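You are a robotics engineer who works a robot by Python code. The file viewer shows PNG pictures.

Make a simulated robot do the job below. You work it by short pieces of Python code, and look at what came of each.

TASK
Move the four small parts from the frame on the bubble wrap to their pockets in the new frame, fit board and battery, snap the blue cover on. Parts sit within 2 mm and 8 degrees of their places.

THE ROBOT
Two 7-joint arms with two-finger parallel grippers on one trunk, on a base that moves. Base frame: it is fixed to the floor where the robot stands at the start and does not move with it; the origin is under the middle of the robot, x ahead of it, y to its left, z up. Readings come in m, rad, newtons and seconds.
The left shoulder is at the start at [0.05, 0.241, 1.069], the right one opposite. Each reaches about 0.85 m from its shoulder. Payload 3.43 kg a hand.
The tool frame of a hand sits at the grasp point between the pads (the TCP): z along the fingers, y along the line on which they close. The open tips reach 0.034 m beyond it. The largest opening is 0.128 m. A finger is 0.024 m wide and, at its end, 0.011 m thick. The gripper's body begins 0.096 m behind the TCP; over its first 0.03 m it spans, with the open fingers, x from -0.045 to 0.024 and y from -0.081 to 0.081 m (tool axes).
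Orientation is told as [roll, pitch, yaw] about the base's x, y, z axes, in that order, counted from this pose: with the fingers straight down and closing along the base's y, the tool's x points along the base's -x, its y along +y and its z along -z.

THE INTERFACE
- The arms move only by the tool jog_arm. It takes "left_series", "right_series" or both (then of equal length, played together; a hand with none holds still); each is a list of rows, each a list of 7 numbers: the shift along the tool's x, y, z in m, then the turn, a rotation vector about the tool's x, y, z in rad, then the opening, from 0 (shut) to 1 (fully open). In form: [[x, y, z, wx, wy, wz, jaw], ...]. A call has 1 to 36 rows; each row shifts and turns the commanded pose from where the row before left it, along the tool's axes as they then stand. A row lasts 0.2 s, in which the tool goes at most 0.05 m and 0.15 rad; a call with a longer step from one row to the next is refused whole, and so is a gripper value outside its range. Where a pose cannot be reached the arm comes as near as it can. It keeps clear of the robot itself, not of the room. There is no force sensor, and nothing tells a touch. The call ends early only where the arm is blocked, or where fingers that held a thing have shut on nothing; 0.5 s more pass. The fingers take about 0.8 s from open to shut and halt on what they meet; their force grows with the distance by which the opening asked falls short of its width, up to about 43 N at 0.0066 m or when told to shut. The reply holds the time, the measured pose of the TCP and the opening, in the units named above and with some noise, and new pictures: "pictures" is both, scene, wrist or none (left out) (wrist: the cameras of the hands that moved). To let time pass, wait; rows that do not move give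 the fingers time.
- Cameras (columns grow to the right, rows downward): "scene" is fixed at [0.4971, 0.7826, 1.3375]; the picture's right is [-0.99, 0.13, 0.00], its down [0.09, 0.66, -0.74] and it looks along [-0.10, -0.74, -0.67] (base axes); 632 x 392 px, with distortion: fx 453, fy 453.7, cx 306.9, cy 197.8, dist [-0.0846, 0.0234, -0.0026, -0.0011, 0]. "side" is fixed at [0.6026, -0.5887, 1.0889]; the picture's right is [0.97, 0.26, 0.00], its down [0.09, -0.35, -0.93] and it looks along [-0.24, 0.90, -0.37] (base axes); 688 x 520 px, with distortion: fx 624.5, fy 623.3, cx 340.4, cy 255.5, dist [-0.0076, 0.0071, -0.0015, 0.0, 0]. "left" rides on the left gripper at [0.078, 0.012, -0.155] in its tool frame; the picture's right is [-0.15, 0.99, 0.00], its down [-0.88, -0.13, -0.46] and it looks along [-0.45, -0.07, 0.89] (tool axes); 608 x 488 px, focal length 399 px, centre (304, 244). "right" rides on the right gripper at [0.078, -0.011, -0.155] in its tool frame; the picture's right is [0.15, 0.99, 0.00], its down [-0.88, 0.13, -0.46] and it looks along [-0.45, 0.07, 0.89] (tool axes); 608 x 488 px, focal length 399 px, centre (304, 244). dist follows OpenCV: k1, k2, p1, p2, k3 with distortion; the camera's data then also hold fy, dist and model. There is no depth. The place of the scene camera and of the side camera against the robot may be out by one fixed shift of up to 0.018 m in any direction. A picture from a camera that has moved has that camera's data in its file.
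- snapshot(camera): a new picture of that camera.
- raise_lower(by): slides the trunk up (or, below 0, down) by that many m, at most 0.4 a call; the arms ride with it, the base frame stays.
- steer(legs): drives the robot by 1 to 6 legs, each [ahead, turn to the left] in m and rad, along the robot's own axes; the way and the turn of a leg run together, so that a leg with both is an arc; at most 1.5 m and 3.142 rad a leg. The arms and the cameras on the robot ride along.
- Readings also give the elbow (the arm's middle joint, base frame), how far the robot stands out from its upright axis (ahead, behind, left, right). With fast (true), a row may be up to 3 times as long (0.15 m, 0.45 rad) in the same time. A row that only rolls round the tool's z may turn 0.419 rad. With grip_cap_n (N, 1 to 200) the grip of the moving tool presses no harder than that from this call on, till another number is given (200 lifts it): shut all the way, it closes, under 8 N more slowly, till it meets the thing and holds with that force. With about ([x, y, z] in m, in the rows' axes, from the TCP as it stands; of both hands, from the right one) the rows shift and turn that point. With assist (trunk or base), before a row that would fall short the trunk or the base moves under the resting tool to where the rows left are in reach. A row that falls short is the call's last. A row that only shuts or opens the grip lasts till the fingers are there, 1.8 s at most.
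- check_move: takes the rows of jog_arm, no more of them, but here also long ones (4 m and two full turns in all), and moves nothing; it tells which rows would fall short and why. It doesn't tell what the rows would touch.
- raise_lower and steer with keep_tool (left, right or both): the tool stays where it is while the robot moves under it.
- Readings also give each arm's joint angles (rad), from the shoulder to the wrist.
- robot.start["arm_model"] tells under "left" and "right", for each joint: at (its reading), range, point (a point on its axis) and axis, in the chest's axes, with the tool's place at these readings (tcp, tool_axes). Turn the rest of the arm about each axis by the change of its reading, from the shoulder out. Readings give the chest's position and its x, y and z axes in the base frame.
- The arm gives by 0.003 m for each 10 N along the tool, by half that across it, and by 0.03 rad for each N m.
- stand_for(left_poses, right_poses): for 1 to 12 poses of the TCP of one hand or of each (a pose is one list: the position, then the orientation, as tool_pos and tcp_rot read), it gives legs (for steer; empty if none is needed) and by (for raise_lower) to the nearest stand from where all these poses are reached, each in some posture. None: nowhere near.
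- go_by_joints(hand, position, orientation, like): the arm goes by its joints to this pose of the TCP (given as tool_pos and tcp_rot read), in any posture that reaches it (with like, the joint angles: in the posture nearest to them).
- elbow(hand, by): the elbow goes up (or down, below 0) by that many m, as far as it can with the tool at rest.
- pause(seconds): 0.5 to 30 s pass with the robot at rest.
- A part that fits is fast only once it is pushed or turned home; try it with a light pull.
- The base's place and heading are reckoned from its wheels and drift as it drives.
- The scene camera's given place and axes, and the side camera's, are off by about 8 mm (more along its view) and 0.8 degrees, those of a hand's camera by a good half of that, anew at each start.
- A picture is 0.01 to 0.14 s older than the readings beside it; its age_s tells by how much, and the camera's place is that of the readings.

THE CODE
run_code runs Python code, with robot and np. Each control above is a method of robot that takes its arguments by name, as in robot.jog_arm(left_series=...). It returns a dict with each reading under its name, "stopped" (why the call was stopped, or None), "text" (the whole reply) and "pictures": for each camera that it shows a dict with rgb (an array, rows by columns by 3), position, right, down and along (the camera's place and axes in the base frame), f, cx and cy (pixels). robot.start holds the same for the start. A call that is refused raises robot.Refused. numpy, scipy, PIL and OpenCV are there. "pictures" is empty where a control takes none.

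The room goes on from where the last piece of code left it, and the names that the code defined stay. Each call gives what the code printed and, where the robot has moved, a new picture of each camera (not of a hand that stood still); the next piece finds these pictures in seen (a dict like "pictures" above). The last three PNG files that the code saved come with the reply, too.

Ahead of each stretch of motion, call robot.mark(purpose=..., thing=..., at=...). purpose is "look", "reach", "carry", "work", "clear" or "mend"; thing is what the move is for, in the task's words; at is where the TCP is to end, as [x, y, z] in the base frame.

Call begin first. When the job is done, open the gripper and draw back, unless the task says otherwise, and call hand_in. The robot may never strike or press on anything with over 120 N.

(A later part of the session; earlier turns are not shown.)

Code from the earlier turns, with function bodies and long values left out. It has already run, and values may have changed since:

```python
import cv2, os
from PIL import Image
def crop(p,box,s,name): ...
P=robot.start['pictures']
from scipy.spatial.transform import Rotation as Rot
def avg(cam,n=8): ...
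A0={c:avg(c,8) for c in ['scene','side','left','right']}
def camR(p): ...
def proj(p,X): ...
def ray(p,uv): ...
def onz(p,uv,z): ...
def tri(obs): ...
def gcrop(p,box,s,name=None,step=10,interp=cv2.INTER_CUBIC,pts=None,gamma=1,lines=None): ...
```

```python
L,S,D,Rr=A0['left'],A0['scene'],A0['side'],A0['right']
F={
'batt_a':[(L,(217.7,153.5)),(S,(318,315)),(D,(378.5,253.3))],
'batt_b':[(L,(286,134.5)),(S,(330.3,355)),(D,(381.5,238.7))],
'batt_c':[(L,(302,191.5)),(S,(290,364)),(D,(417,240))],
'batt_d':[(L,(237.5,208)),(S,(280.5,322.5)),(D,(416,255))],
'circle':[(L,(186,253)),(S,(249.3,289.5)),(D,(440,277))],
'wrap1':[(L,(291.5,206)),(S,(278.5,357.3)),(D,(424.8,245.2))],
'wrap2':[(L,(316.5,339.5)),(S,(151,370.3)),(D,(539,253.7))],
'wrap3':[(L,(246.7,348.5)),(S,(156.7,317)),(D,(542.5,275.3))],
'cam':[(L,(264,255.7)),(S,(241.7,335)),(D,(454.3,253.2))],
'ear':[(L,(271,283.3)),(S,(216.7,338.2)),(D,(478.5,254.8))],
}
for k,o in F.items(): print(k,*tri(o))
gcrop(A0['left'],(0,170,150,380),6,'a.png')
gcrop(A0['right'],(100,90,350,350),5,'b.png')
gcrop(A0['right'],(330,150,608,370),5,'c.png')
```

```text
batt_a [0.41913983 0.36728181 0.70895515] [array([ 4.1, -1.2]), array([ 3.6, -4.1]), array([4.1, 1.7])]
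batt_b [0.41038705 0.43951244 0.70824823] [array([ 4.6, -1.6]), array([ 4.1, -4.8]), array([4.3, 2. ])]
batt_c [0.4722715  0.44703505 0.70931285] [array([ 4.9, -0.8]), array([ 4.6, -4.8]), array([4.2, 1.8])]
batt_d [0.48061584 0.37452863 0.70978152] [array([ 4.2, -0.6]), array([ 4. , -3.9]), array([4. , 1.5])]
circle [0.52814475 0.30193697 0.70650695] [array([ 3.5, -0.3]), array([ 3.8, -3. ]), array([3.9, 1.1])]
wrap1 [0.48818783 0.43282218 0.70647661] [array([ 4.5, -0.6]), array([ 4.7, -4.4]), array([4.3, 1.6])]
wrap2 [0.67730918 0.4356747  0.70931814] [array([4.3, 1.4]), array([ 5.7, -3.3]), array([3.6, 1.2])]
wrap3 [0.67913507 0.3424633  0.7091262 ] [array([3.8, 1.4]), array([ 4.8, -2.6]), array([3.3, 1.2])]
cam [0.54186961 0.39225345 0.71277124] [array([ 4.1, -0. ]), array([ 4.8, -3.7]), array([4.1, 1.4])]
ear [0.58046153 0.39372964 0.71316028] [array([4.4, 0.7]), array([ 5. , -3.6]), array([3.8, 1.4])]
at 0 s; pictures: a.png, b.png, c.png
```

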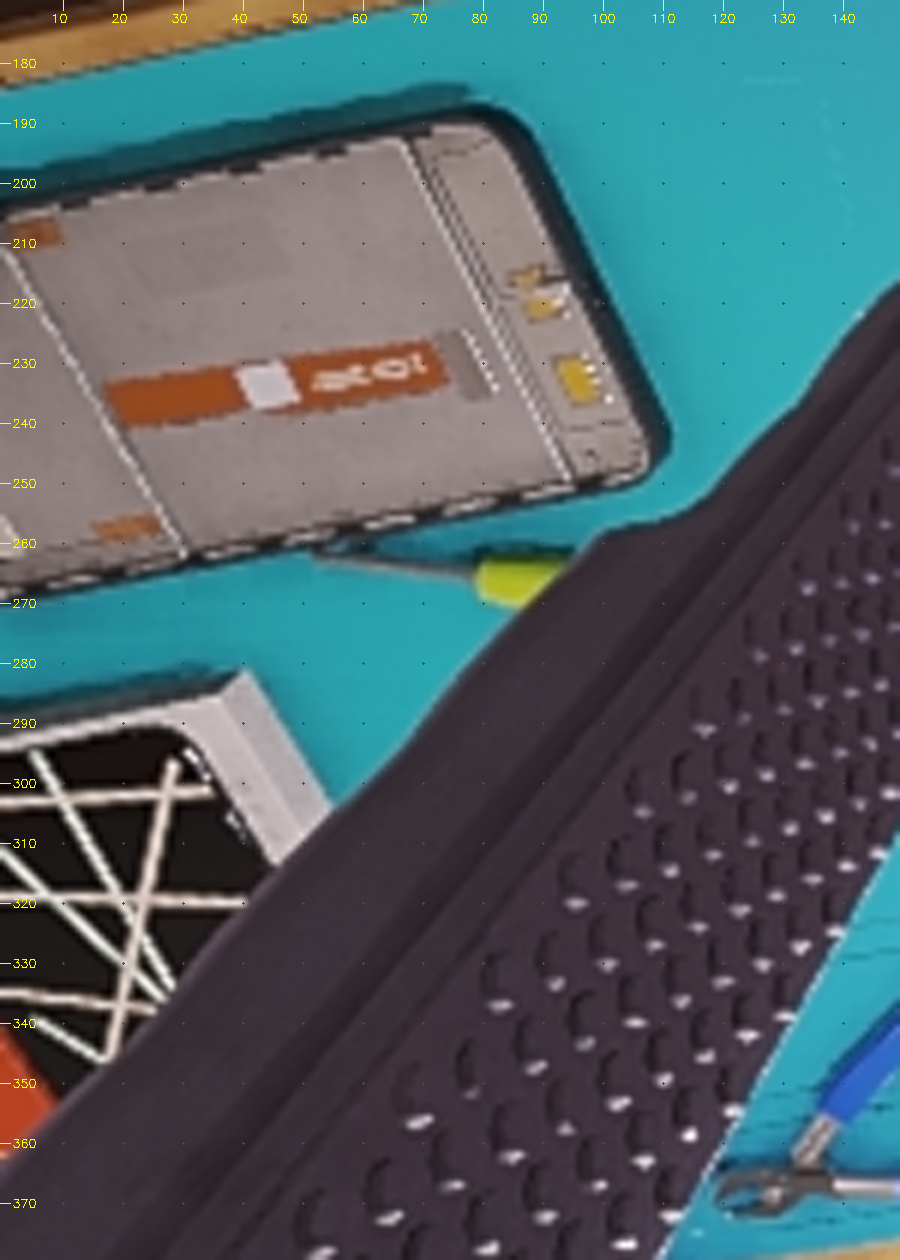

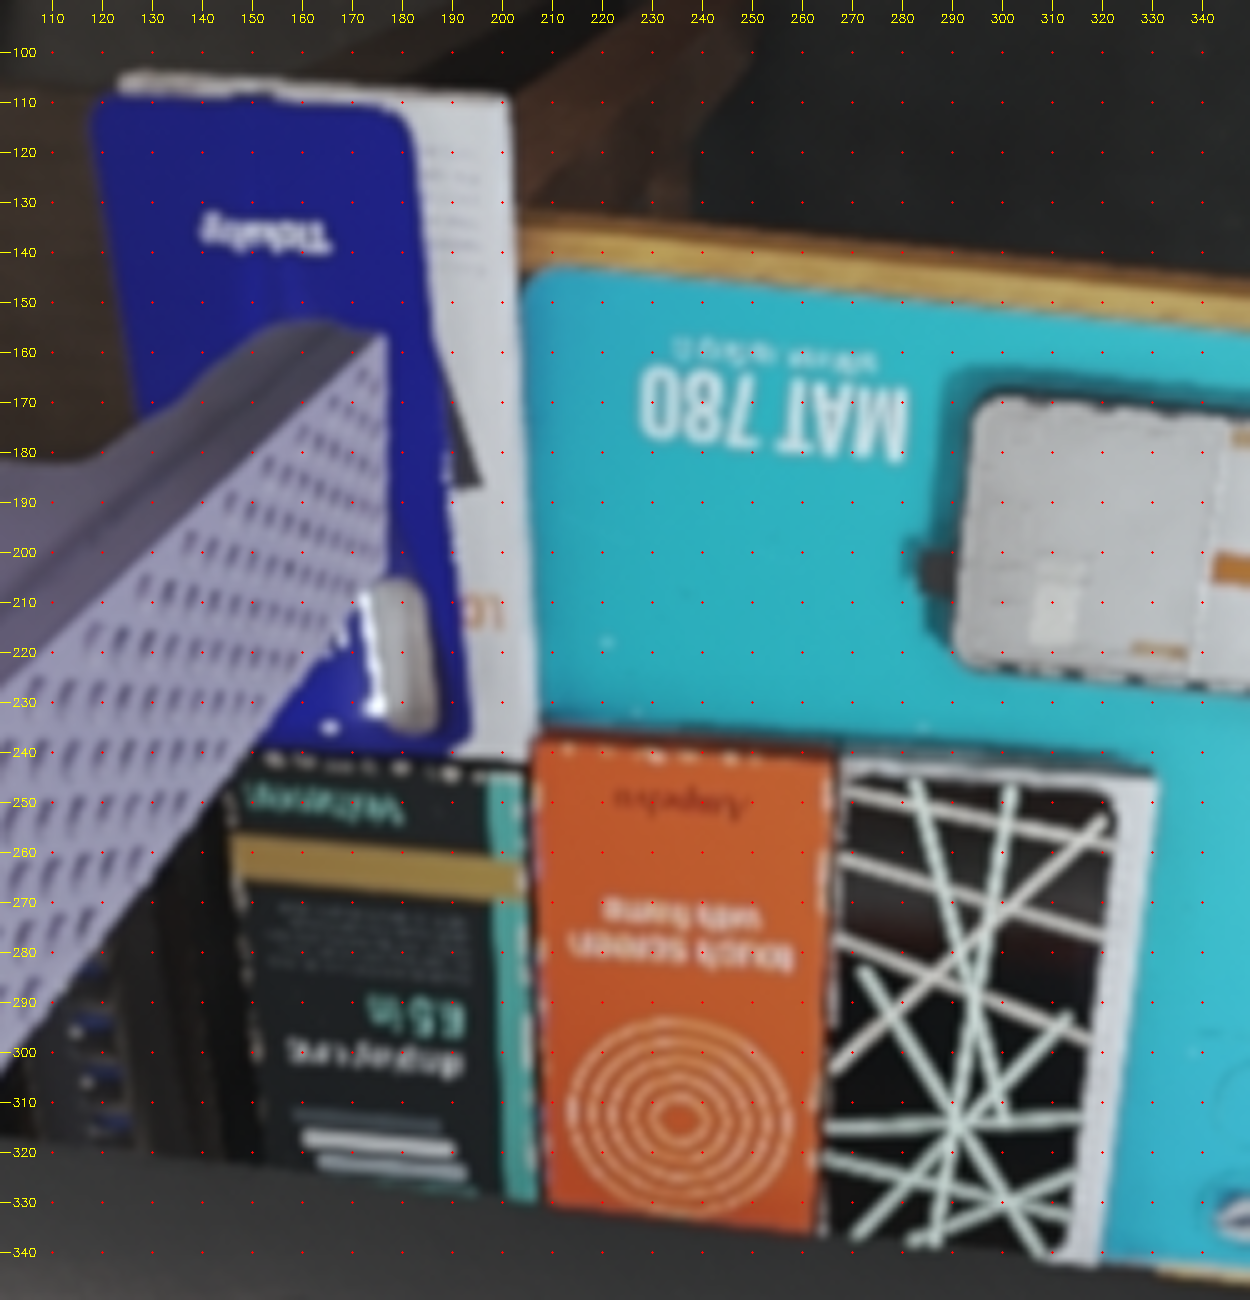

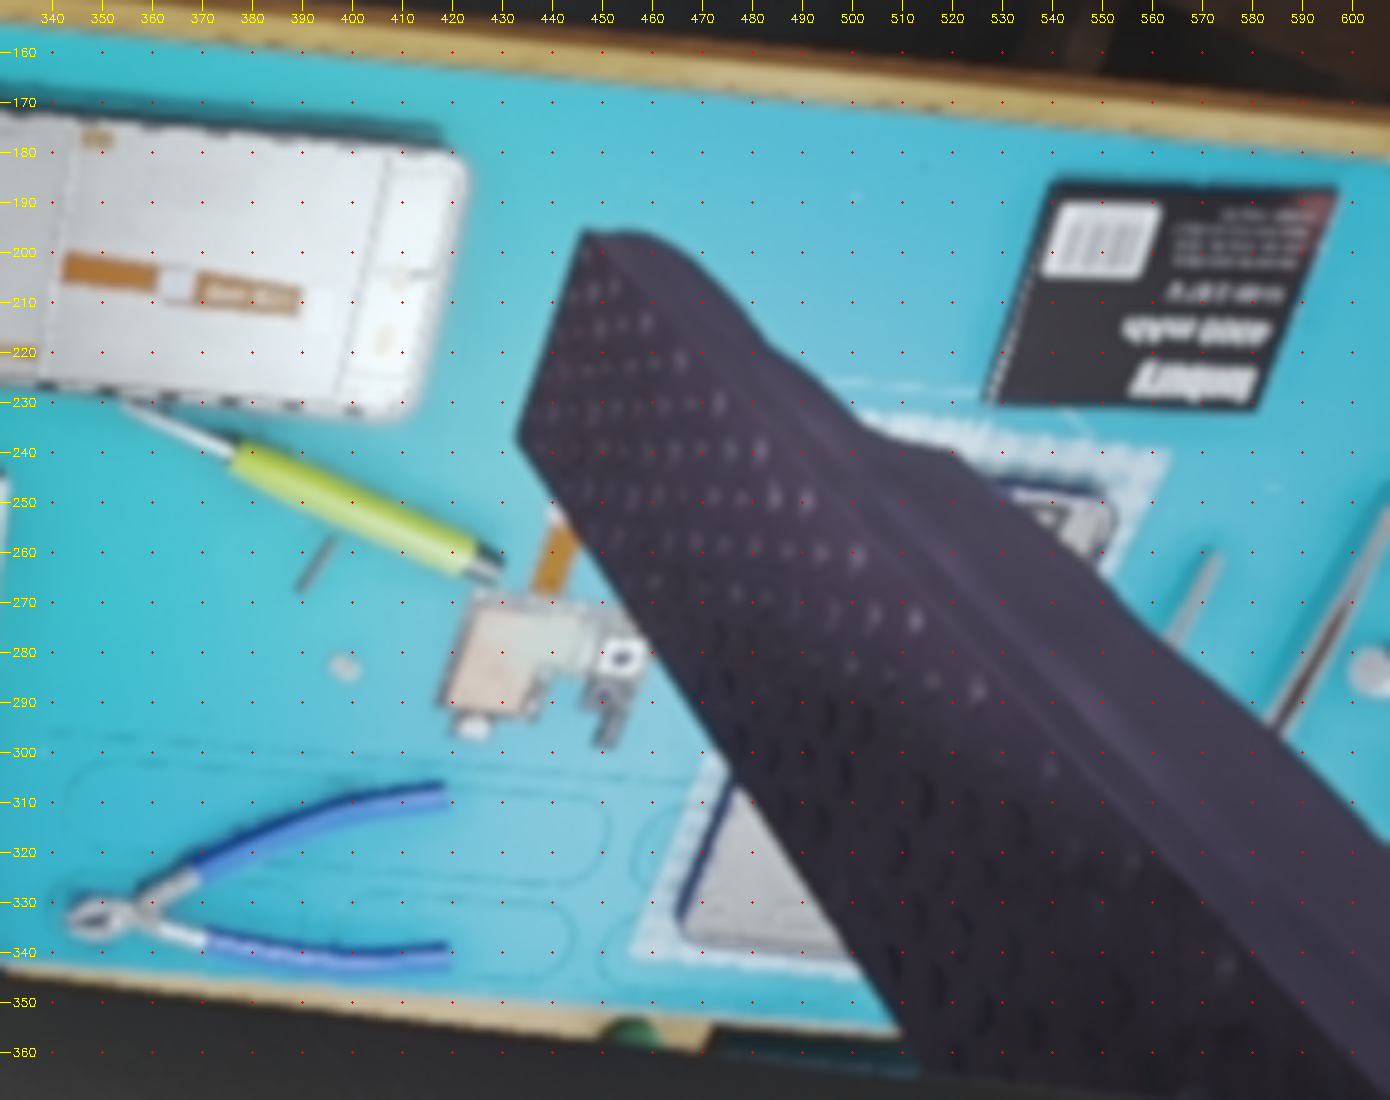

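```python
R0=np.diag([-1.,1,-1])
def Rtool(rpy): return Rot.from_euler('xyz',rpy).as_matrix()@R0
def rpy_of(R): return Rot.from_matrix(R@R0.T).as_euler('xyz')
st=robot.start
def tipsW(r,h,gap=None):
    g=r[h+'_finger_gap'] if gap is None else gap
    T=np.array([[x,s*(g/2+t),0.034] for s in(-1,1) for x in(-.012,.012) for t in (0,.011)])
    return np.array(r[h+'_tool_pos'])+T@Rtool(r[h+'_tcp_rot']).T
print(proj(L,tipsW(st,'left')),proj(Rr,tipsW(st,'right')))
a=gcrop(L,(130,190,210,280),7,pts=proj(L,tipsW(st,'left')))
b=gcrop(L,(400,150,480,240),7,pts=proj(L,tipsW(st,'left')))
c=gcrop(Rr,(130,135,210,225),7,pts=proj(Rr,tipsW(st,'right')))
d=gcrop(Rr,(410,175,490,265),7,pts=proj(Rr,tipsW(st,'right')))
Image.fromarray(np.vstack([np.hstack([a,b]),np.hstack([c,d])])).save('a.png')
TT=np.vstack([tipsW(st,'left'),tipsW(st,'right')])
gcrop(S,(300,170,410,340),7,'b.png',pts=proj(S,TT))
gcrop(D,(220,0,430,140),6,'c.png',pts=proj(D,TT))
```

```text
[[186.58798982 252.3703673 ]
 [166.76832303 255.03395832]
 [173.38722132 211.29030501]
 [152.56576512 214.24310273]
 [427.84805616 219.94711048]
 [449.50659972 217.03639039]
 [427.45094085 175.26022315]
 [450.31411154 172.0178794 ]] [[179.74306759 216.78315692]
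 [158.18671379 213.88307399]
 [180.07725366 172.17764672]
 [157.3230582  168.94735827]
 [420.06498086 249.114853  ]
 [439.79321233 251.76898959]
 [433.1421697  208.10388622]
 [453.86679177 211.04604726]]
at 0 s; pictures: a.png, b.png, c.png
```

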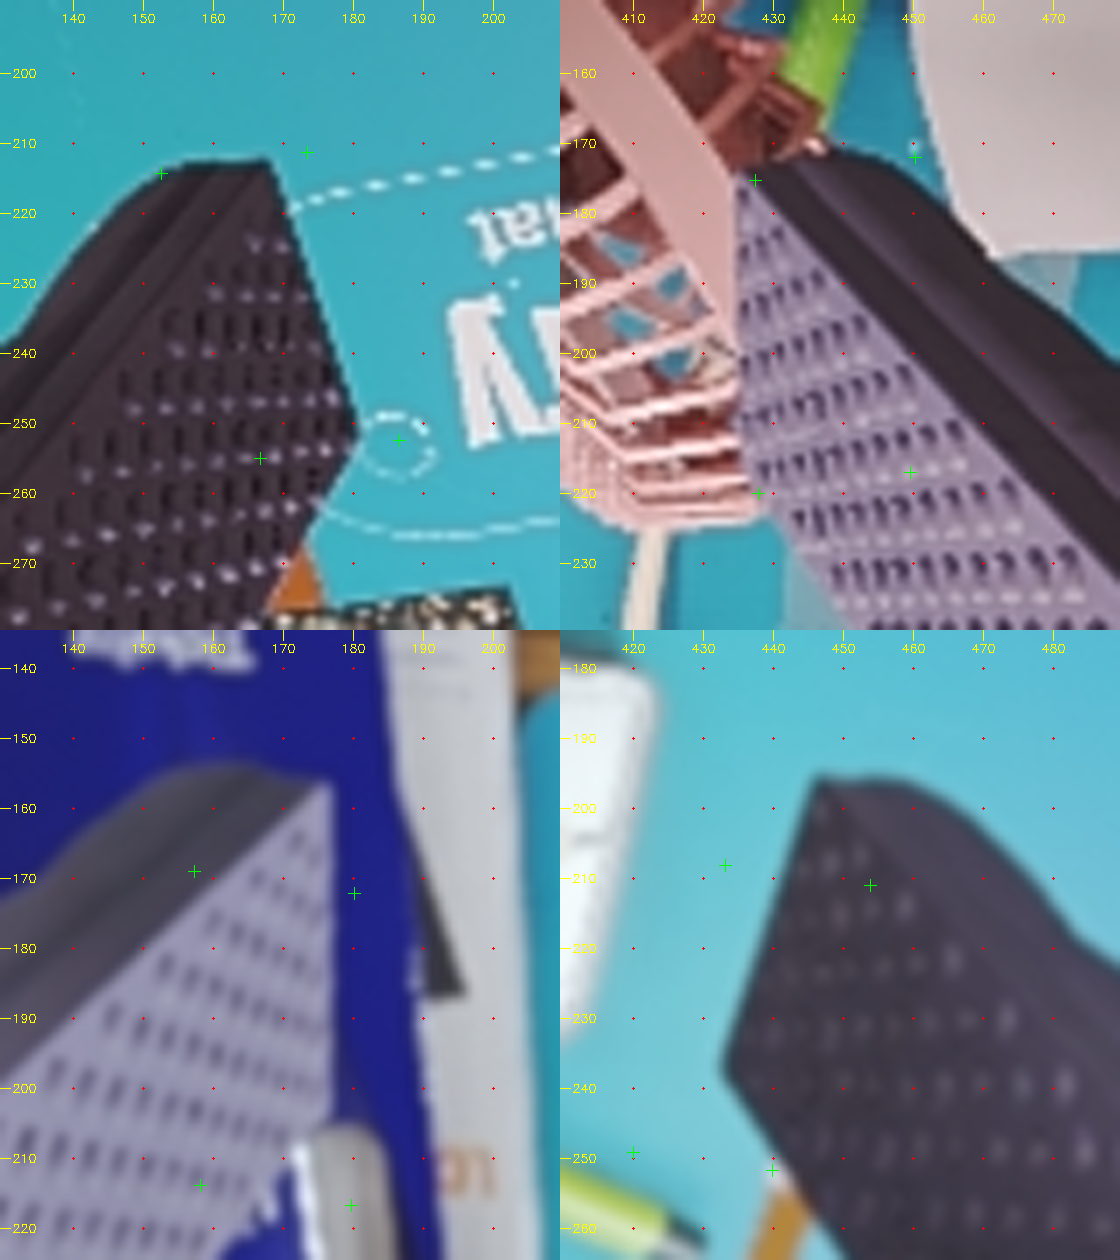

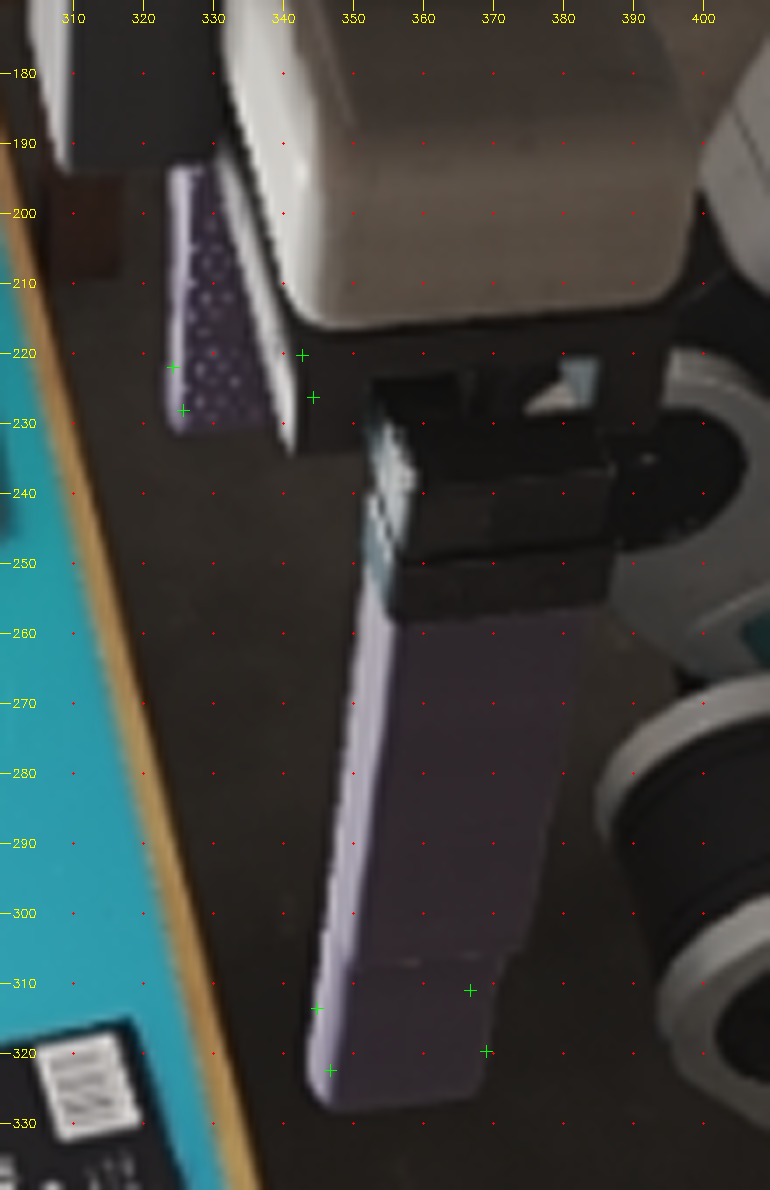

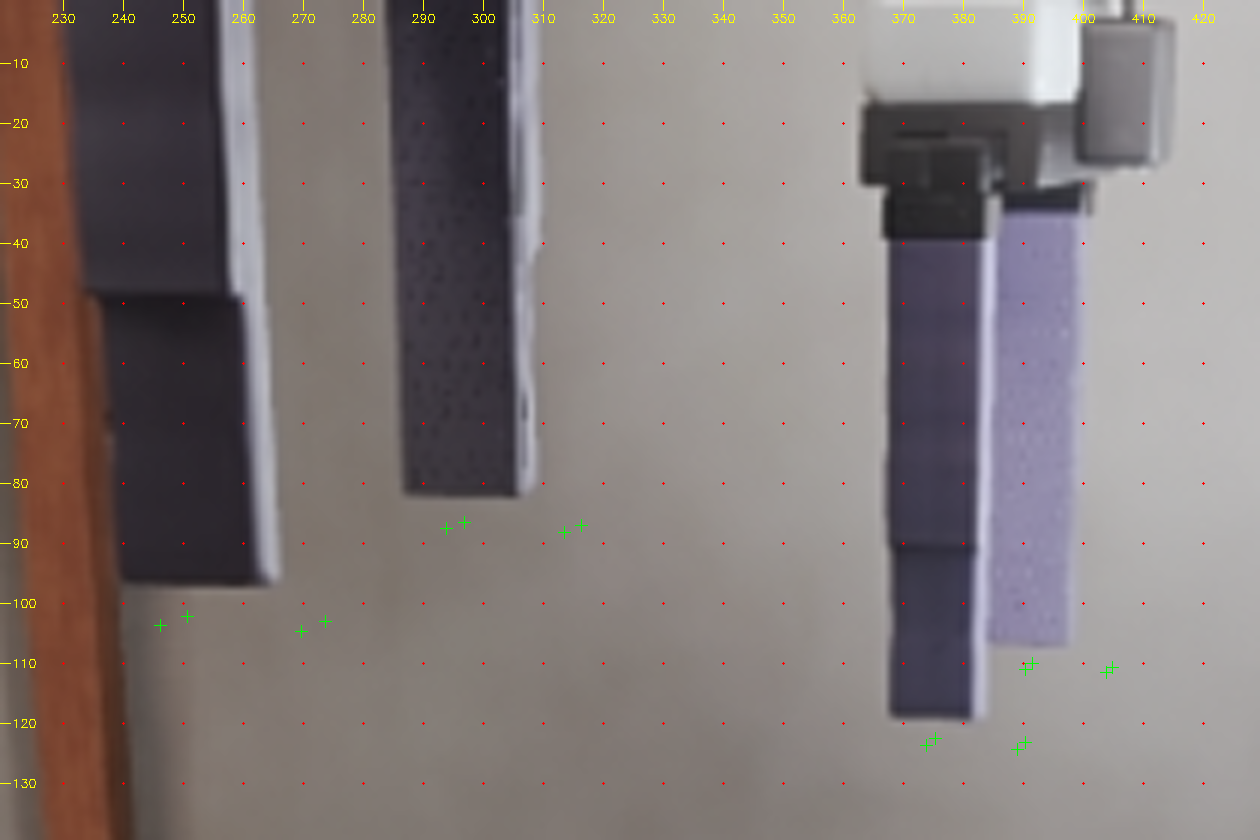

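```python
from scipy.optimize import least_squares
for c in A0: A0[c]['cam']=c
for h in('left','right'): print(P[h]['position'],A0[h]['position'],P[h]['along'],A0[h]['along'])
print(A0['left']['r'].keys())
CAMS=['scene','side','left','right']
CORR={c:np.zeros(6) for c in CAMS}
def fix(p,corr=None):
    c=(CORR if corr is None else corr)[p['cam']]
    R=camR(p); q=dict(p); R2=Rot.from_rotvec(c[3:]).as_matrix()@R
    q['position']=np.array(p['position'])+R.T@c[:3]; q['right'],q['down'],q['along']=R2
    return q
F['batt_a'].append((Rr,(540,185.7)));F['batt_b'].append((Rr,(597.5,186.7)));F['batt_c'].append((Rr,(581,231.7)));F['batt_d'].append((Rr,(527.8,230.3)))
F['wrap1'].append((Rr,(564,239.5)));F['wrap3'].append((Rr,(455,340.7)))
F['white']=[(L,(44.2,233.5)),(S,(272.6,224.0)),(D,(389.8,314.3)),(Rr,(364.8,206.3))]
F['gold']=[(L,(95.7,232.8)),(S,(270.6,246.5)),(D,(402.6,296.7)),(Rr,(406.3,217.7))]
F['or1']=[(L,(5,208.4)),(S,(289.2,213)),(D,(359.8,320.3)),(Rr,(349,177.2))]
F['or2']=[(L,(20.7,257.6)),(S,(258.8,210.6)),(D,(403.9,330.0)),(Rr,(331.3,219.6))]
F['bcam']=[(L,(197,285.8)),(S,(223.3,291.5)),(Rr,(453.9,281))]
F['bit']=[(S,(215.3,258.3)),(D,(476.8,300.7)),(Rr,(398.3,283.2))]
F['cross']=[(S,(211.5,197.5)),(D,(481.5,346.5)),(Rr,(296,277))] # checked below
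del F['cross']
F['dot']=[(S,(212.8,236.8)),(Rr,(338,299.7))]
FLAT=['circle','dot']
def tipW(r,h,sx,sy,t=0):
    return np.array(r[h+'_tool_pos'])+Rtool(r[h+'_tcp_rot'])@np.array([sx*.012,sy*(r[h+'_finger_gap']/2+t),.034])
KN=[(L,tipW(st,'left',-1,-1),(181.0,251.7)),(L,tipW(st,'left',1,-1),(168.0,212.2)),(L,tipW(st,'left',1,1),(424.3,174.0)),(L,tipW(st,'left',-1,1),(425,218.5)),
(Rr,tipW(st,'right',1,-1),(177.0,156.2)),(Rr,tipW(st,'right',-1,1),(432.5,237.5)),(Rr,tipW(st,'right',1,1),(446,195.2)),
(D,tipW(st,'right',1,1),(286.6,81.8)),(D,tipW(st,'right',-1,1),(305.8,82.3)),(D,tipW(st,'right',-1,-1),(266,96.3)),(D,tipW(st,'left',-1,1),(397.3,107.2)),(D,tipW(st,'left',-1,-1),(383.8,119)),
(S,tipW(st,'left',-1,-1),(325.5,231.5))]
def BA(F,KN,FLAT,verbose=True):
    names=list(F); X0=np.array([tri([(fix(p),uv) for p,uv in F[k]])[0] for k in names])
    def unpack(v): return {c:v[6*i:6*i+6] for i,c in enumerate(CAMS)}, v[24], v[25:].reshape(-1,3)
    def res(v):
        corr,zm,X=unpack(v); out=[]; cache={}
        def fx(p):
            if id(p) not in cache: cache[id(p)]=fix(p,corr)
            return cache[id(p)]
        for k,x in zip(names,X):
            for p,uv in F[k]: out+=list((proj(fx(p),x)-uv)/.4)
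            if k in FLAT: out.append((x[2]-zm)/.0002)
        for p,x,uv in KN: out+=list((proj(fx(p),x)-uv)/(1.2 if p['cam'] in('left','right') else .6))
        for c in CAMS:
            s=(.012,.014) if c in('scene','side') else (.004,.007)
            out+=list(corr[c][:3]/s[0])+list(corr[c][3:]/s[1])
        return np.array(out)
    v0=np.r_[np.concatenate([CORR[c] for c in CAMS]),.706,X0.ravel()]
    s=least_squares(res,v0,x_scale=.001,loss='soft_l1',f_scale=2)
    corr,zm,X=unpack(s.x); cov=np.linalg.inv(s.jac.T@s.jac); sd=np.sqrt(np.diag(cov))
    if verbose:
        for i,c in enumerate(CAMS): print(c,np.round(corr[c]*1e3,1),np.round(sd[6*i:6*i+6]*1e3,1))
        print('zm',zm,sd[24])
        for i,(k,x) in enumerate(zip(names,X)): print(k,np.round(x,4),np.round(sd[25+3*i:28+3*i]*1e3,1),[list(np.round(proj(fix(p,corr),x)-uv,1)) for p,uv in F[k]])
        for p,x,uv in KN: print(p['cam'],np.round(proj(fix(p,corr),x)-uv,1))
    return corr,zm,dict(zip(names,X))
np.set_printoptions(suppress=True,linewidth=160,legacy='1.25')
CORR,ZM,XP=BA(F,KN,FLAT)
```

```text
[0.331  0.465  1.1126] [0.331  0.465  1.1126] [ 0.4499 -0.0668 -0.8906] [ 0.4499 -0.0668 -0.8906]
[0.29   0.0429 1.1956] [0.29   0.0429 1.1956] [ 0.4517  0.0675 -0.8896] [ 0.4517  0.0675 -0.8896]
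dict_keys(['stopped', 'text', 'taken', 'pictures'])
scene [ 2.6 -1.7  8.6 -3.4  2.3  4.2] [3.  2.7 2.1 4.2 4.4 4.1]
side [ 1.1  4.1  1.8  2.9 -8.9 -4.4] [1.8 2.2 3.8 2.4 2.2 4.3]
left [ 1.7 -1.5  1.2  8.5 -1.6 -6.5] [0.9 1.1 0.8 4.9 3.7 2. ]
right [-2.8  4.3 12.   5.5 -1.  -3.3] [0.6 0.9 1.  4.2 2.3 2.3]
zm 0.70193885952031 0.001532957198986562
batt_a [0.4232 0.3644 0.7048] [1.2 0.7 1.3] [[-0.3, 0.2], [-0.0, 0.1], [-0.1, 0.4], [0.4, 0.1]]
batt_b [0.4145 0.4371 0.7048] [1.1 0.8 1.3] [[-0.1, -0.2], [0.1, 0.0], [0.1, 0.1], [0.0, 0.3]]
batt_c [0.4766 0.4442 0.7057] [1.2 0.9 1.4] [[0.3, -0.0], [-0.0, -0.3], [0.1, -0.1], [-0.1, -0.2]]
batt_d [0.4845 0.3718 0.7063] [1.2 0.8 1.3] [[0.3, 0.1], [0.1, -0.0], [-0.2, -0.4], [-0.4, -0.1]]
circle [0.5323 0.2981 0.702 ] [1.3 0.8 1.5] [[-0.1, 0.1], [0.0, 0.3], [-0.1, 0.2]]
wrap1 [0.4925 0.4298 0.7024] [1.2 0.8 1.4] [[0.0, -0.1], [0.1, -0.1], [0.2, 0.1], [0.0, 0.1]]
wrap2 [0.6823 0.4313 0.7045] [1.6 1.1 1.9] [[-0.0, -0.1], [-0.0, -0.0], [0.1, -0.1]]
wrap3 [0.6839 0.3374 0.7042] [1.6 1.  1.9] [[0.0, 0.1], [0.1, -0.0], [-0.1, 0.3], [0.1, 0.2]]
cam [0.5462 0.3887 0.7084] [1.3 0.9 1.5] [[-0.0, 0.0], [0.2, 0.0], [0.2, -0.0]]
ear [0.5849 0.3897 0.7085] [1.3 0.9 1.6] [[0.2, 0.2], [0.2, -0.1], [-0.1, 0.2]]
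white [0.4816 0.1491 0.7057] [1.4 0.8 1.5] [[-0.1, -0.1], [0.1, 0.3], [0.2, -0.1], [-0.1, -0.0]]
gold [0.4896 0.2068 0.7059] [1.3 0.8 1.5] [[-0.1, -0.1], [0.0, 0.1], [0.2, -0.0], [0.1, -0.1]]
or1 [0.4464 0.1212 0.706 ] [1.3 0.8 1.5] [[0.2, -0.1], [0.2, -0.1], [-0.2, -0.0], [-0.2, 0.3]]
or2 [0.5065 0.109  0.7064] [1.4 0.9 1.7] [[0.0, -0.1], [0.2, 0.5], [-0.1, -0.2], [-0.4, 0.3]]
bcam [0.5761 0.2998 0.706 ] [1.4 0.8 1.6] [[-0.2, 0.0], [-0.0, 0.2], [0.1, -0.0]]
bit [0.5915 0.2223 0.7045] [1.5 0.9 1.7] [[-0.1, 0.0], [0.1, -0.1], [-0.0, -0.1]]
dot [0.6324 0.1428 0.7019] [2.3 1.2 1.5] [[-17.6, -6.8], [0.6, -0.8]]
left [1.1 0.9]
left [ 0.2 -0.7]
left [-0.6 -0.3]
left [-0.6  0. ]
right [ 0.1 -0.1]
right [-0.6  0.8]
right [ 0.5 -1. ]
side [-0.3 -0.1]
side [ 0.3 -0. ]
side [0.  0.4]
side [-0.2 -0.3]
side [-0.2 -0.6]
scene [-0.7  0. ]
at 0 s; pictures: none, as the robot has not moved
```

```python
del F['dot']
def BA(F,KN,LEV,verbose=True,sig=.4):
    names=list(F); X0=np.array([tri([(fix(p),uv) for p,uv in F[k]])[0] for k in names]); ix={k:i for i,k in enumerate(names)}
    def unpack(v): return {c:v[6*i:6*i+6] for i,c in enumerate(CAMS)}, v[24:].reshape(-1,3)
    def res(v):
        corr,X=unpack(v); out=[]; cache={}
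        def fx(p):
            if id(p) not in cache: cache[id(p)]=fix(p,corr)
            return cache[id(p)]
        for k,x in zip(names,X):
            for p,uv in F[k]: out+=list((proj(fx(p),x)-uv)/sig)
        for g in LEV:
            z=np.array([X[ix[k],2] for k in g]); out+=list((z-z.mean())/.0001)
        for p,x,uv in KN: out+=list((proj(fx(p),x)-uv)/(1.2 if p['cam'] in('left','right') else .6))
        for c in CAMS:
            s=(.012,.014) if c in('scene','side') else (.005,.007)
            out+=list(corr[c][:3]/s[0])+list(corr[c][3:]/s[1])
        return np.array(out)
    v0=np.r_[np.concatenate([CORR[c] for c in CAMS]),X0.ravel()]
    s=least_squares(res,v0,x_scale=.001,loss='soft_l1',f_scale=2)
    corr,X=unpack(s.x); cov=np.linalg.inv(s.jac.T@s.jac); sd=np.sqrt(np.diag(cov))
    if verbose:
        for i,c in enumerate(CAMS): print(c,np.round(corr[c]*1e3,1),np.round(sd[6*i:6*i+6]*1e3,1))
        for i,(k,x) in enumerate(zip(names,X)): print(k,np.round(x,4),np.round(sd[24+3*i:27+3*i]*1e3,1),[list(np.round(proj(fix(p,corr),x)-uv,1)) for p,uv in F[k]])
    return corr,dict(zip(names,X))
LEV=[['batt_a','batt_b','batt_c','batt_d'],['wrap1','wrap2','wrap3'],['white','gold','or1','or2']]
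CORR,XP=BA(F,KN,LEV)
def ortho(p,c,size,z,res=.0002,ang=0,name=None,grid=.01,raw=False,key='rgb'):
    # picture right = u axis (angle ang from base x), picture up = v axis
    q=p if raw else fix(p)
    w,h=int(size[0]/res),int(size[1]/res)
    u=(np.arange(w)-w/2+.5)*res; v=-(np.arange(h)-h/2+.5)*res
    U,V=np.meshgrid(u,v); ca,sa=np.cos(ang),np.sin(ang)
    X=np.stack([c[0]+ca*U-sa*V,c[1]+sa*U+ca*V,np.full_like(U,z)],-1)
    m=proj(q,X).astype(np.float32)
    im=cv2.remap(p[key],m[...,0],m[...,1],cv2.INTER_CUBIC)
    if grid:
        n=int(max(size)/grid)
        for i in range(-n,n+1):
            X_=int(w/2+i*grid/res);Y_=int(h/2-i*grid/res)
            cv2.putText(im,str(round(i*grid*1e3)),(X_-8,12),0,.4,(255,255,0),1); cv2.putText(im,str(round(i*grid*1e3)),(0,Y_+4),0,.4,(255,255,0),1)
            for j in range(-n,n+1): cv2.circle(im,(X_,int(h/2-j*grid/res)),1,(255,0,0),-1)
    if name: Image.fromarray(im).save(name)
    return im
ortho(L,(.55,.28),(.34,.40),.706,.0003,name='a.png',grid=.02)
ortho(S,(.55,.28),(.34,.40),.706,.0003,name='b.png',grid=.02)
ortho(Rr,(.5,.05),(.34,.44),.706,.0003,name='c.png',grid=.02);
```

```text
scene [-2.4 -3.9  8.8  0.6 -5.  11.6] [2.4 2.6 2.1 3.9 3.4 3. ]
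side [  2.    7.3   0.1  -0.3  -6.3 -10.9] [1.8 1.7 3.6 1.8 1.9 2.6]
left [ 1.3  0.1  1.3  0.5 -3.2 -7.1] [0.8 0.8 0.8 3.  3.4 1.9]
right [-3.   5.5 11.8 -0.7 -1.8 -4.2] [0.6 0.7 1.  2.6 2.2 2.1]
batt_a [0.4214 0.3649 0.7046] [0.7 0.7 1.2] [[-0.4, 0.2], [-0.0, -0.0], [-0.1, 0.1], [0.7, 0.1]]
batt_b [0.4128 0.4376 0.7046] [0.7 0.7 1.2] [[-0.2, -0.2], [0.1, -0.0], [0.1, -0.1], [0.1, 0.4]]
batt_c [0.4749 0.4448 0.7046] [0.8 0.8 1.2] [[0.3, -0.1], [-0.0, -0.2], [0.1, 0.0], [-0.2, -0.2]]
batt_d [0.483  0.3723 0.7046] [0.8 0.7 1.2] [[0.4, -0.0], [0.0, 0.2], [-0.1, -0.1], [-0.7, -0.2]]
circle [0.5306 0.2987 0.7005] [1.  0.8 1.3] [[-0.1, 0.1], [-0.0, 0.2], [-0.1, -0.0]]
wrap1 [0.4908 0.4303 0.7015] [0.8 0.8 1.3] [[-0.0, -0.1], [0.1, -0.1], [0.2, -0.0], [0.1, 0.1]]
wrap2 [0.6811 0.4319 0.7015] [1.4 1.1 1.3] [[-0.0, -0.2], [-0.1, 0.1], [-0.0, 0.2]]
wrap3 [0.6826 0.338  0.7015] [1.3 1.  1.3] [[0.1, 0.2], [-0.1, -0.2], [-0.3, 0.2], [0.1, 0.0]]
cam [0.5447 0.3892 0.7068] [1.  0.8 1.3] [[-0.0, 0.0], [0.2, 0.0], [0.2, -0.0]]
ear [0.5835 0.3903 0.7066] [1.1 0.9 1.4] [[0.2, 0.2], [0.2, -0.1], [-0.1, 0.2]]
white [0.48   0.1496 0.7042] [1.  0.8 1.3] [[-0.2, -0.0], [0.1, 0.1], [0.3, -0.3], [0.0, -0.0]]
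gold [0.4879 0.2072 0.7043] [0.9 0.7 1.3] [[-0.1, -0.1], [-0.1, -0.1], [0.3, -0.0], [0.1, -0.1]]
or1 [0.4447 0.1215 0.7043] [0.9 0.8 1.4] [[0.3, -0.2], [0.1, -0.2], [-0.1, 0.2], [-0.1, 0.2]]
or2 [0.5049 0.1094 0.7043] [1.1 0.8 1.4] [[0.0, -0.1], [0.1, 0.3], [-0.0, -0.1], [-0.3, 0.2]]
bcam [0.5746 0.3004 0.7039] [1.1 0.8 1.4] [[-0.1, 0.1], [-0.1, 0.1], [0.1, -0.1]]
bit [0.5901 0.2228 0.7021] [1.2 0.9 1.4] [[-0.2, -0.1], [0.1, -0.1], [0.1, -0.3]]
at 0 s; pictures: a.png, b.png, c.png
```

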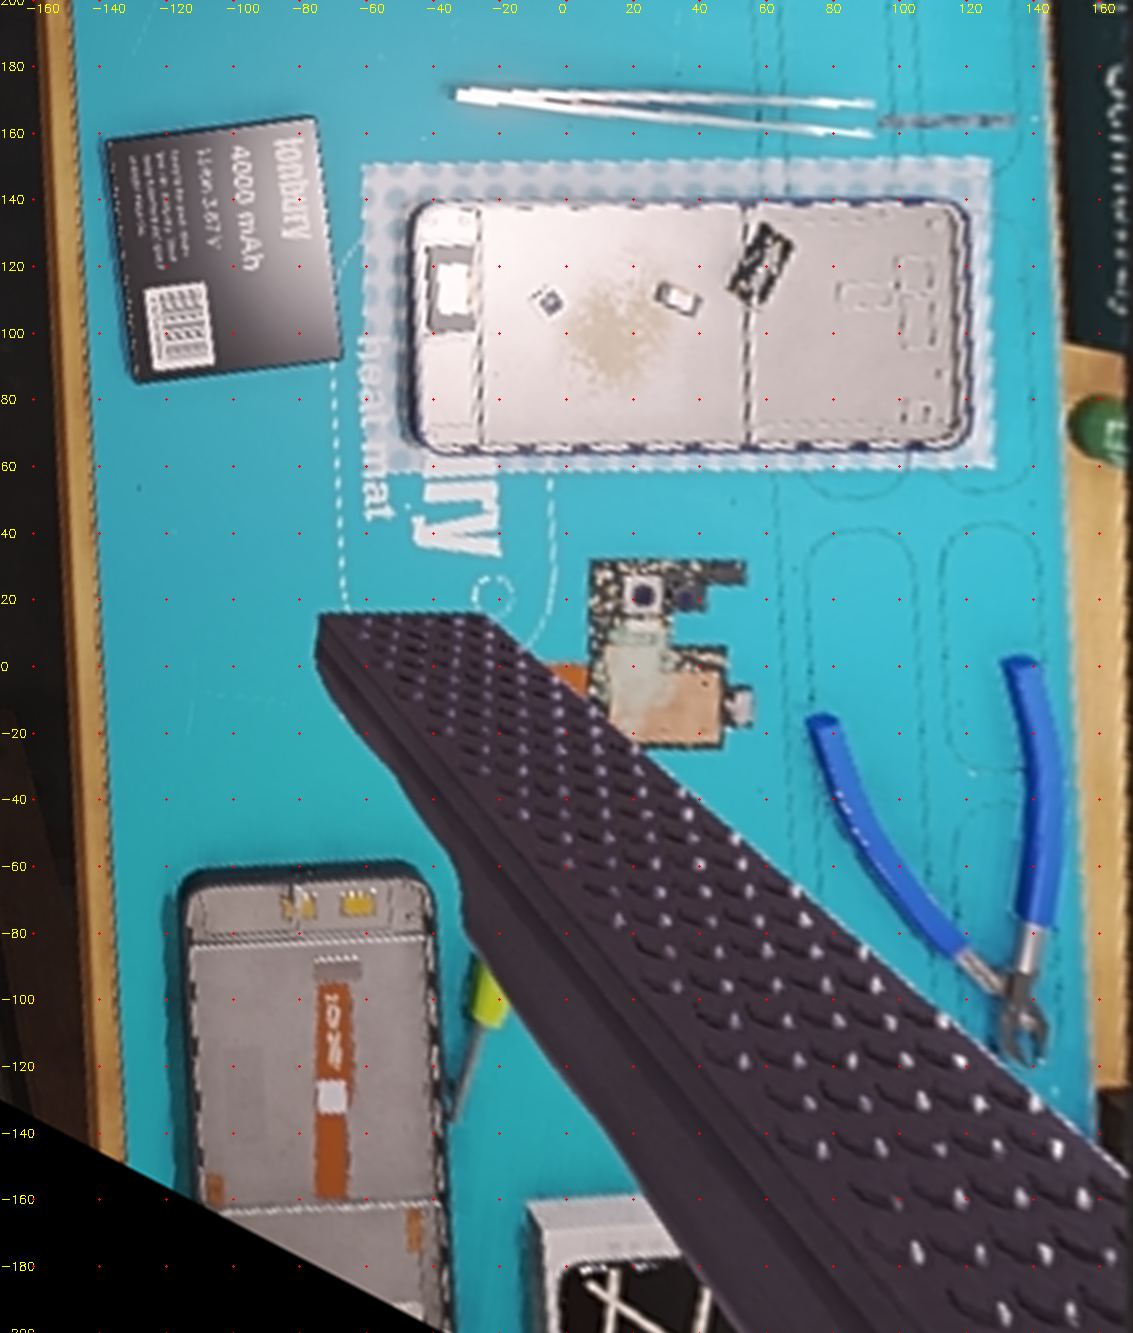

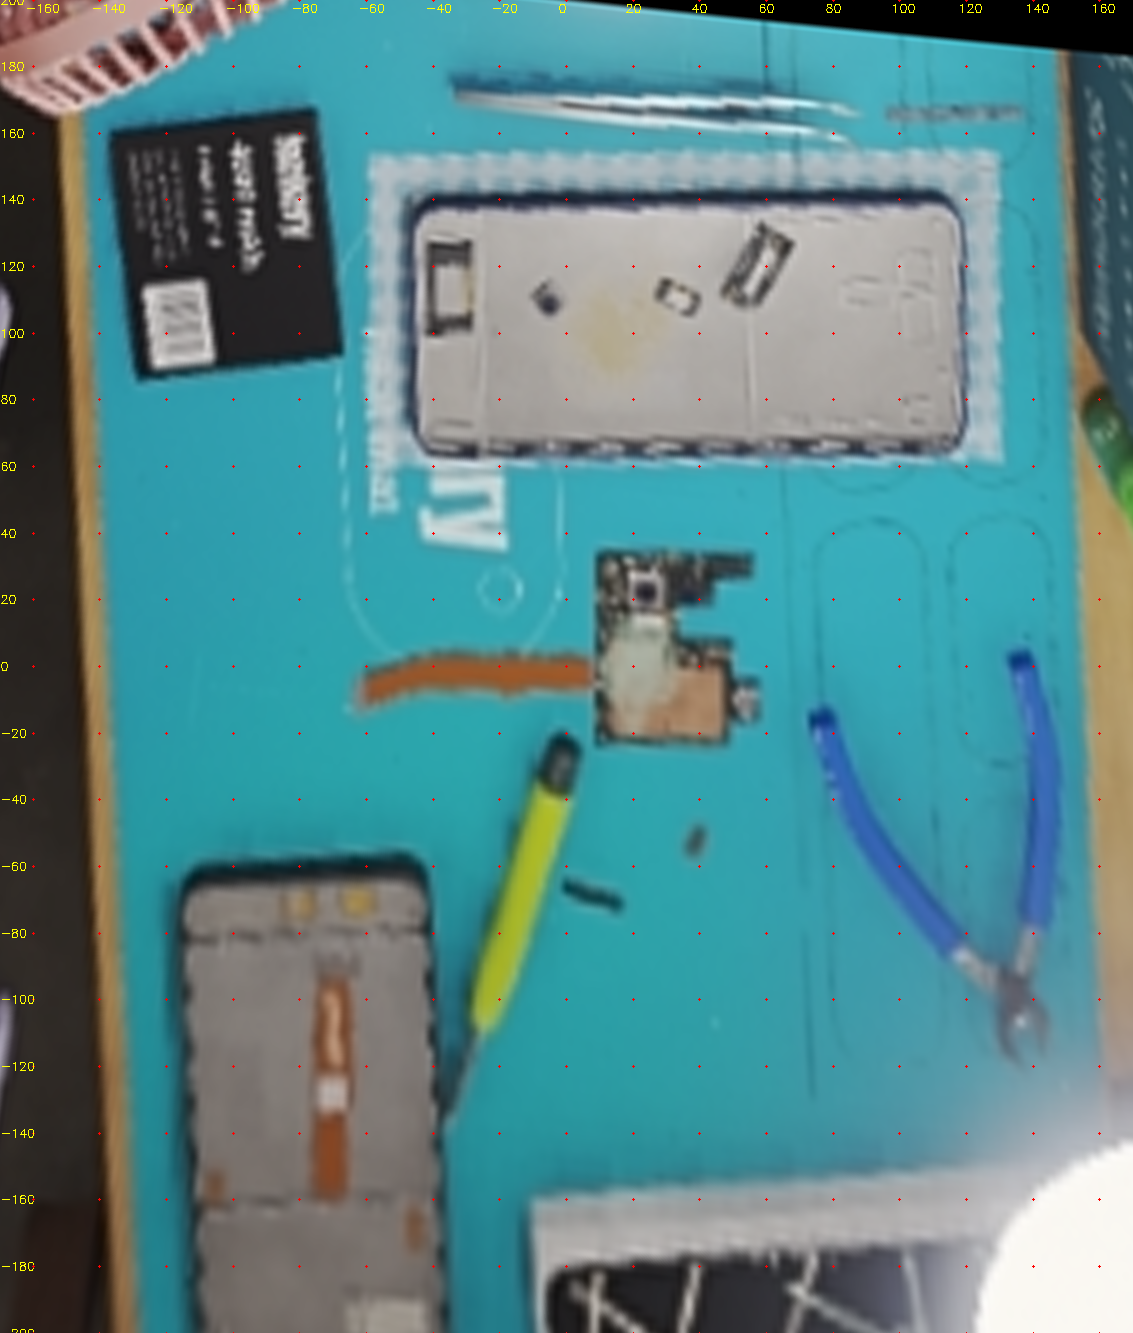

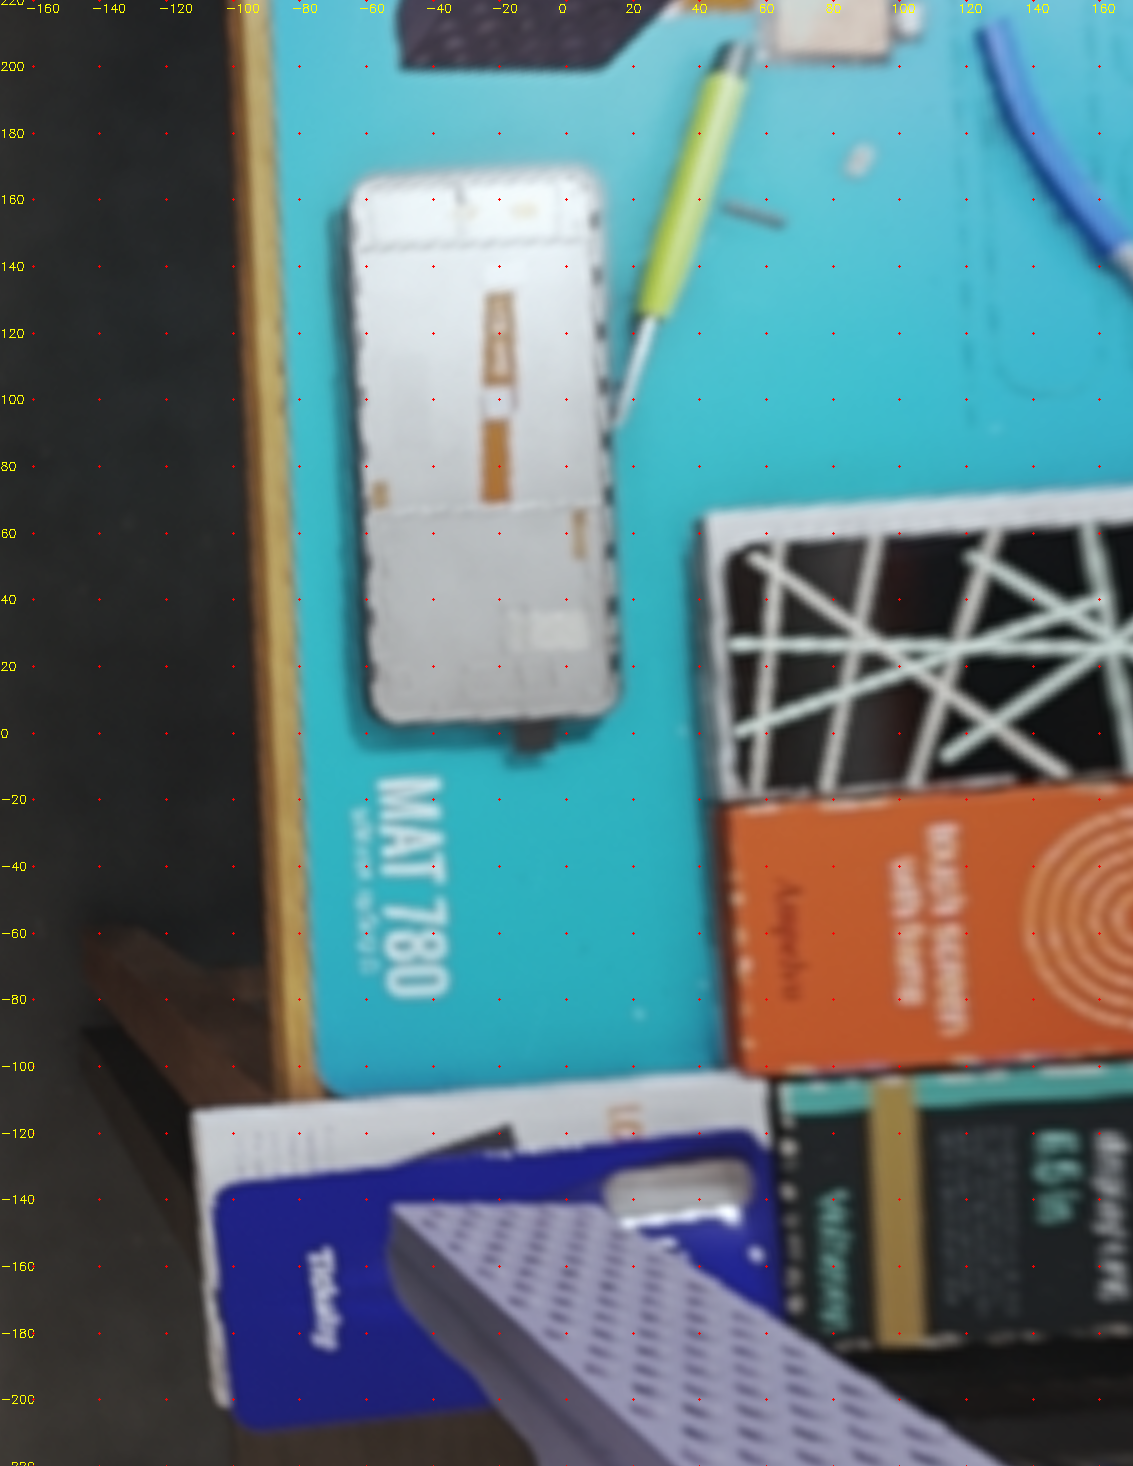

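```python
def T(*obs): 
    X,r=tri([(fix(p),uv) for p,uv in obs]); return np.round(X,4),r
print('bulb',T((S,(139,186)),(D,(526,58))))
print('socket',T((S,(120,110)),(D,(528,0))))
print('fan',T((L,(388,170)),(D,(407,181))))
print('cover hole',T((S,(254,144.3)),(D,(370.7,431))))
def enh(im,lo=None,hi=None):
    g=im.astype(np.float32); b=cv2.GaussianBlur(g,(0,0),25); return np.clip(128+(g-b)*4,0,255).astype(np.uint8)
ims=[ortho(p,(.5865,.3817),(.18,.09),.7055,.00015,grid=0) for p in (L,S,D)]
Image.fromarray(np.vstack(ims)).save('a.png')
ims=[ortho(p,(.474,.1355),(.18,.09),.7045,.00015,ang=np.radians(-87.7),grid=0) for p in (Rr,S,D)]
Image.fromarray(np.vstack([enh(i) for i in ims])).save('b.png')
gcrop(D,(415,235,545,300),11,'c.png');
```

```text
bulb (array([0.6288, 0.3859, 1.017 ]), [array([0.1, 0. ]), array([ 0.1, -0. ])])
socket (array([0.6277, 0.3654, 1.0967]), [array([4.9, 2. ]), array([ 3.4, -2.1])])
fan (array([0.44  , 0.5231, 0.7888]), [array([1. , 2.7]), array([-1.2,  0.4])])
cover hole (array([ 0.5071, -0.111 ,  0.7115]), [array([-0.5,  0.1]), array([-1.2, -0.2])])
at 0 s; pictures: a.png, b.png, c.png
```

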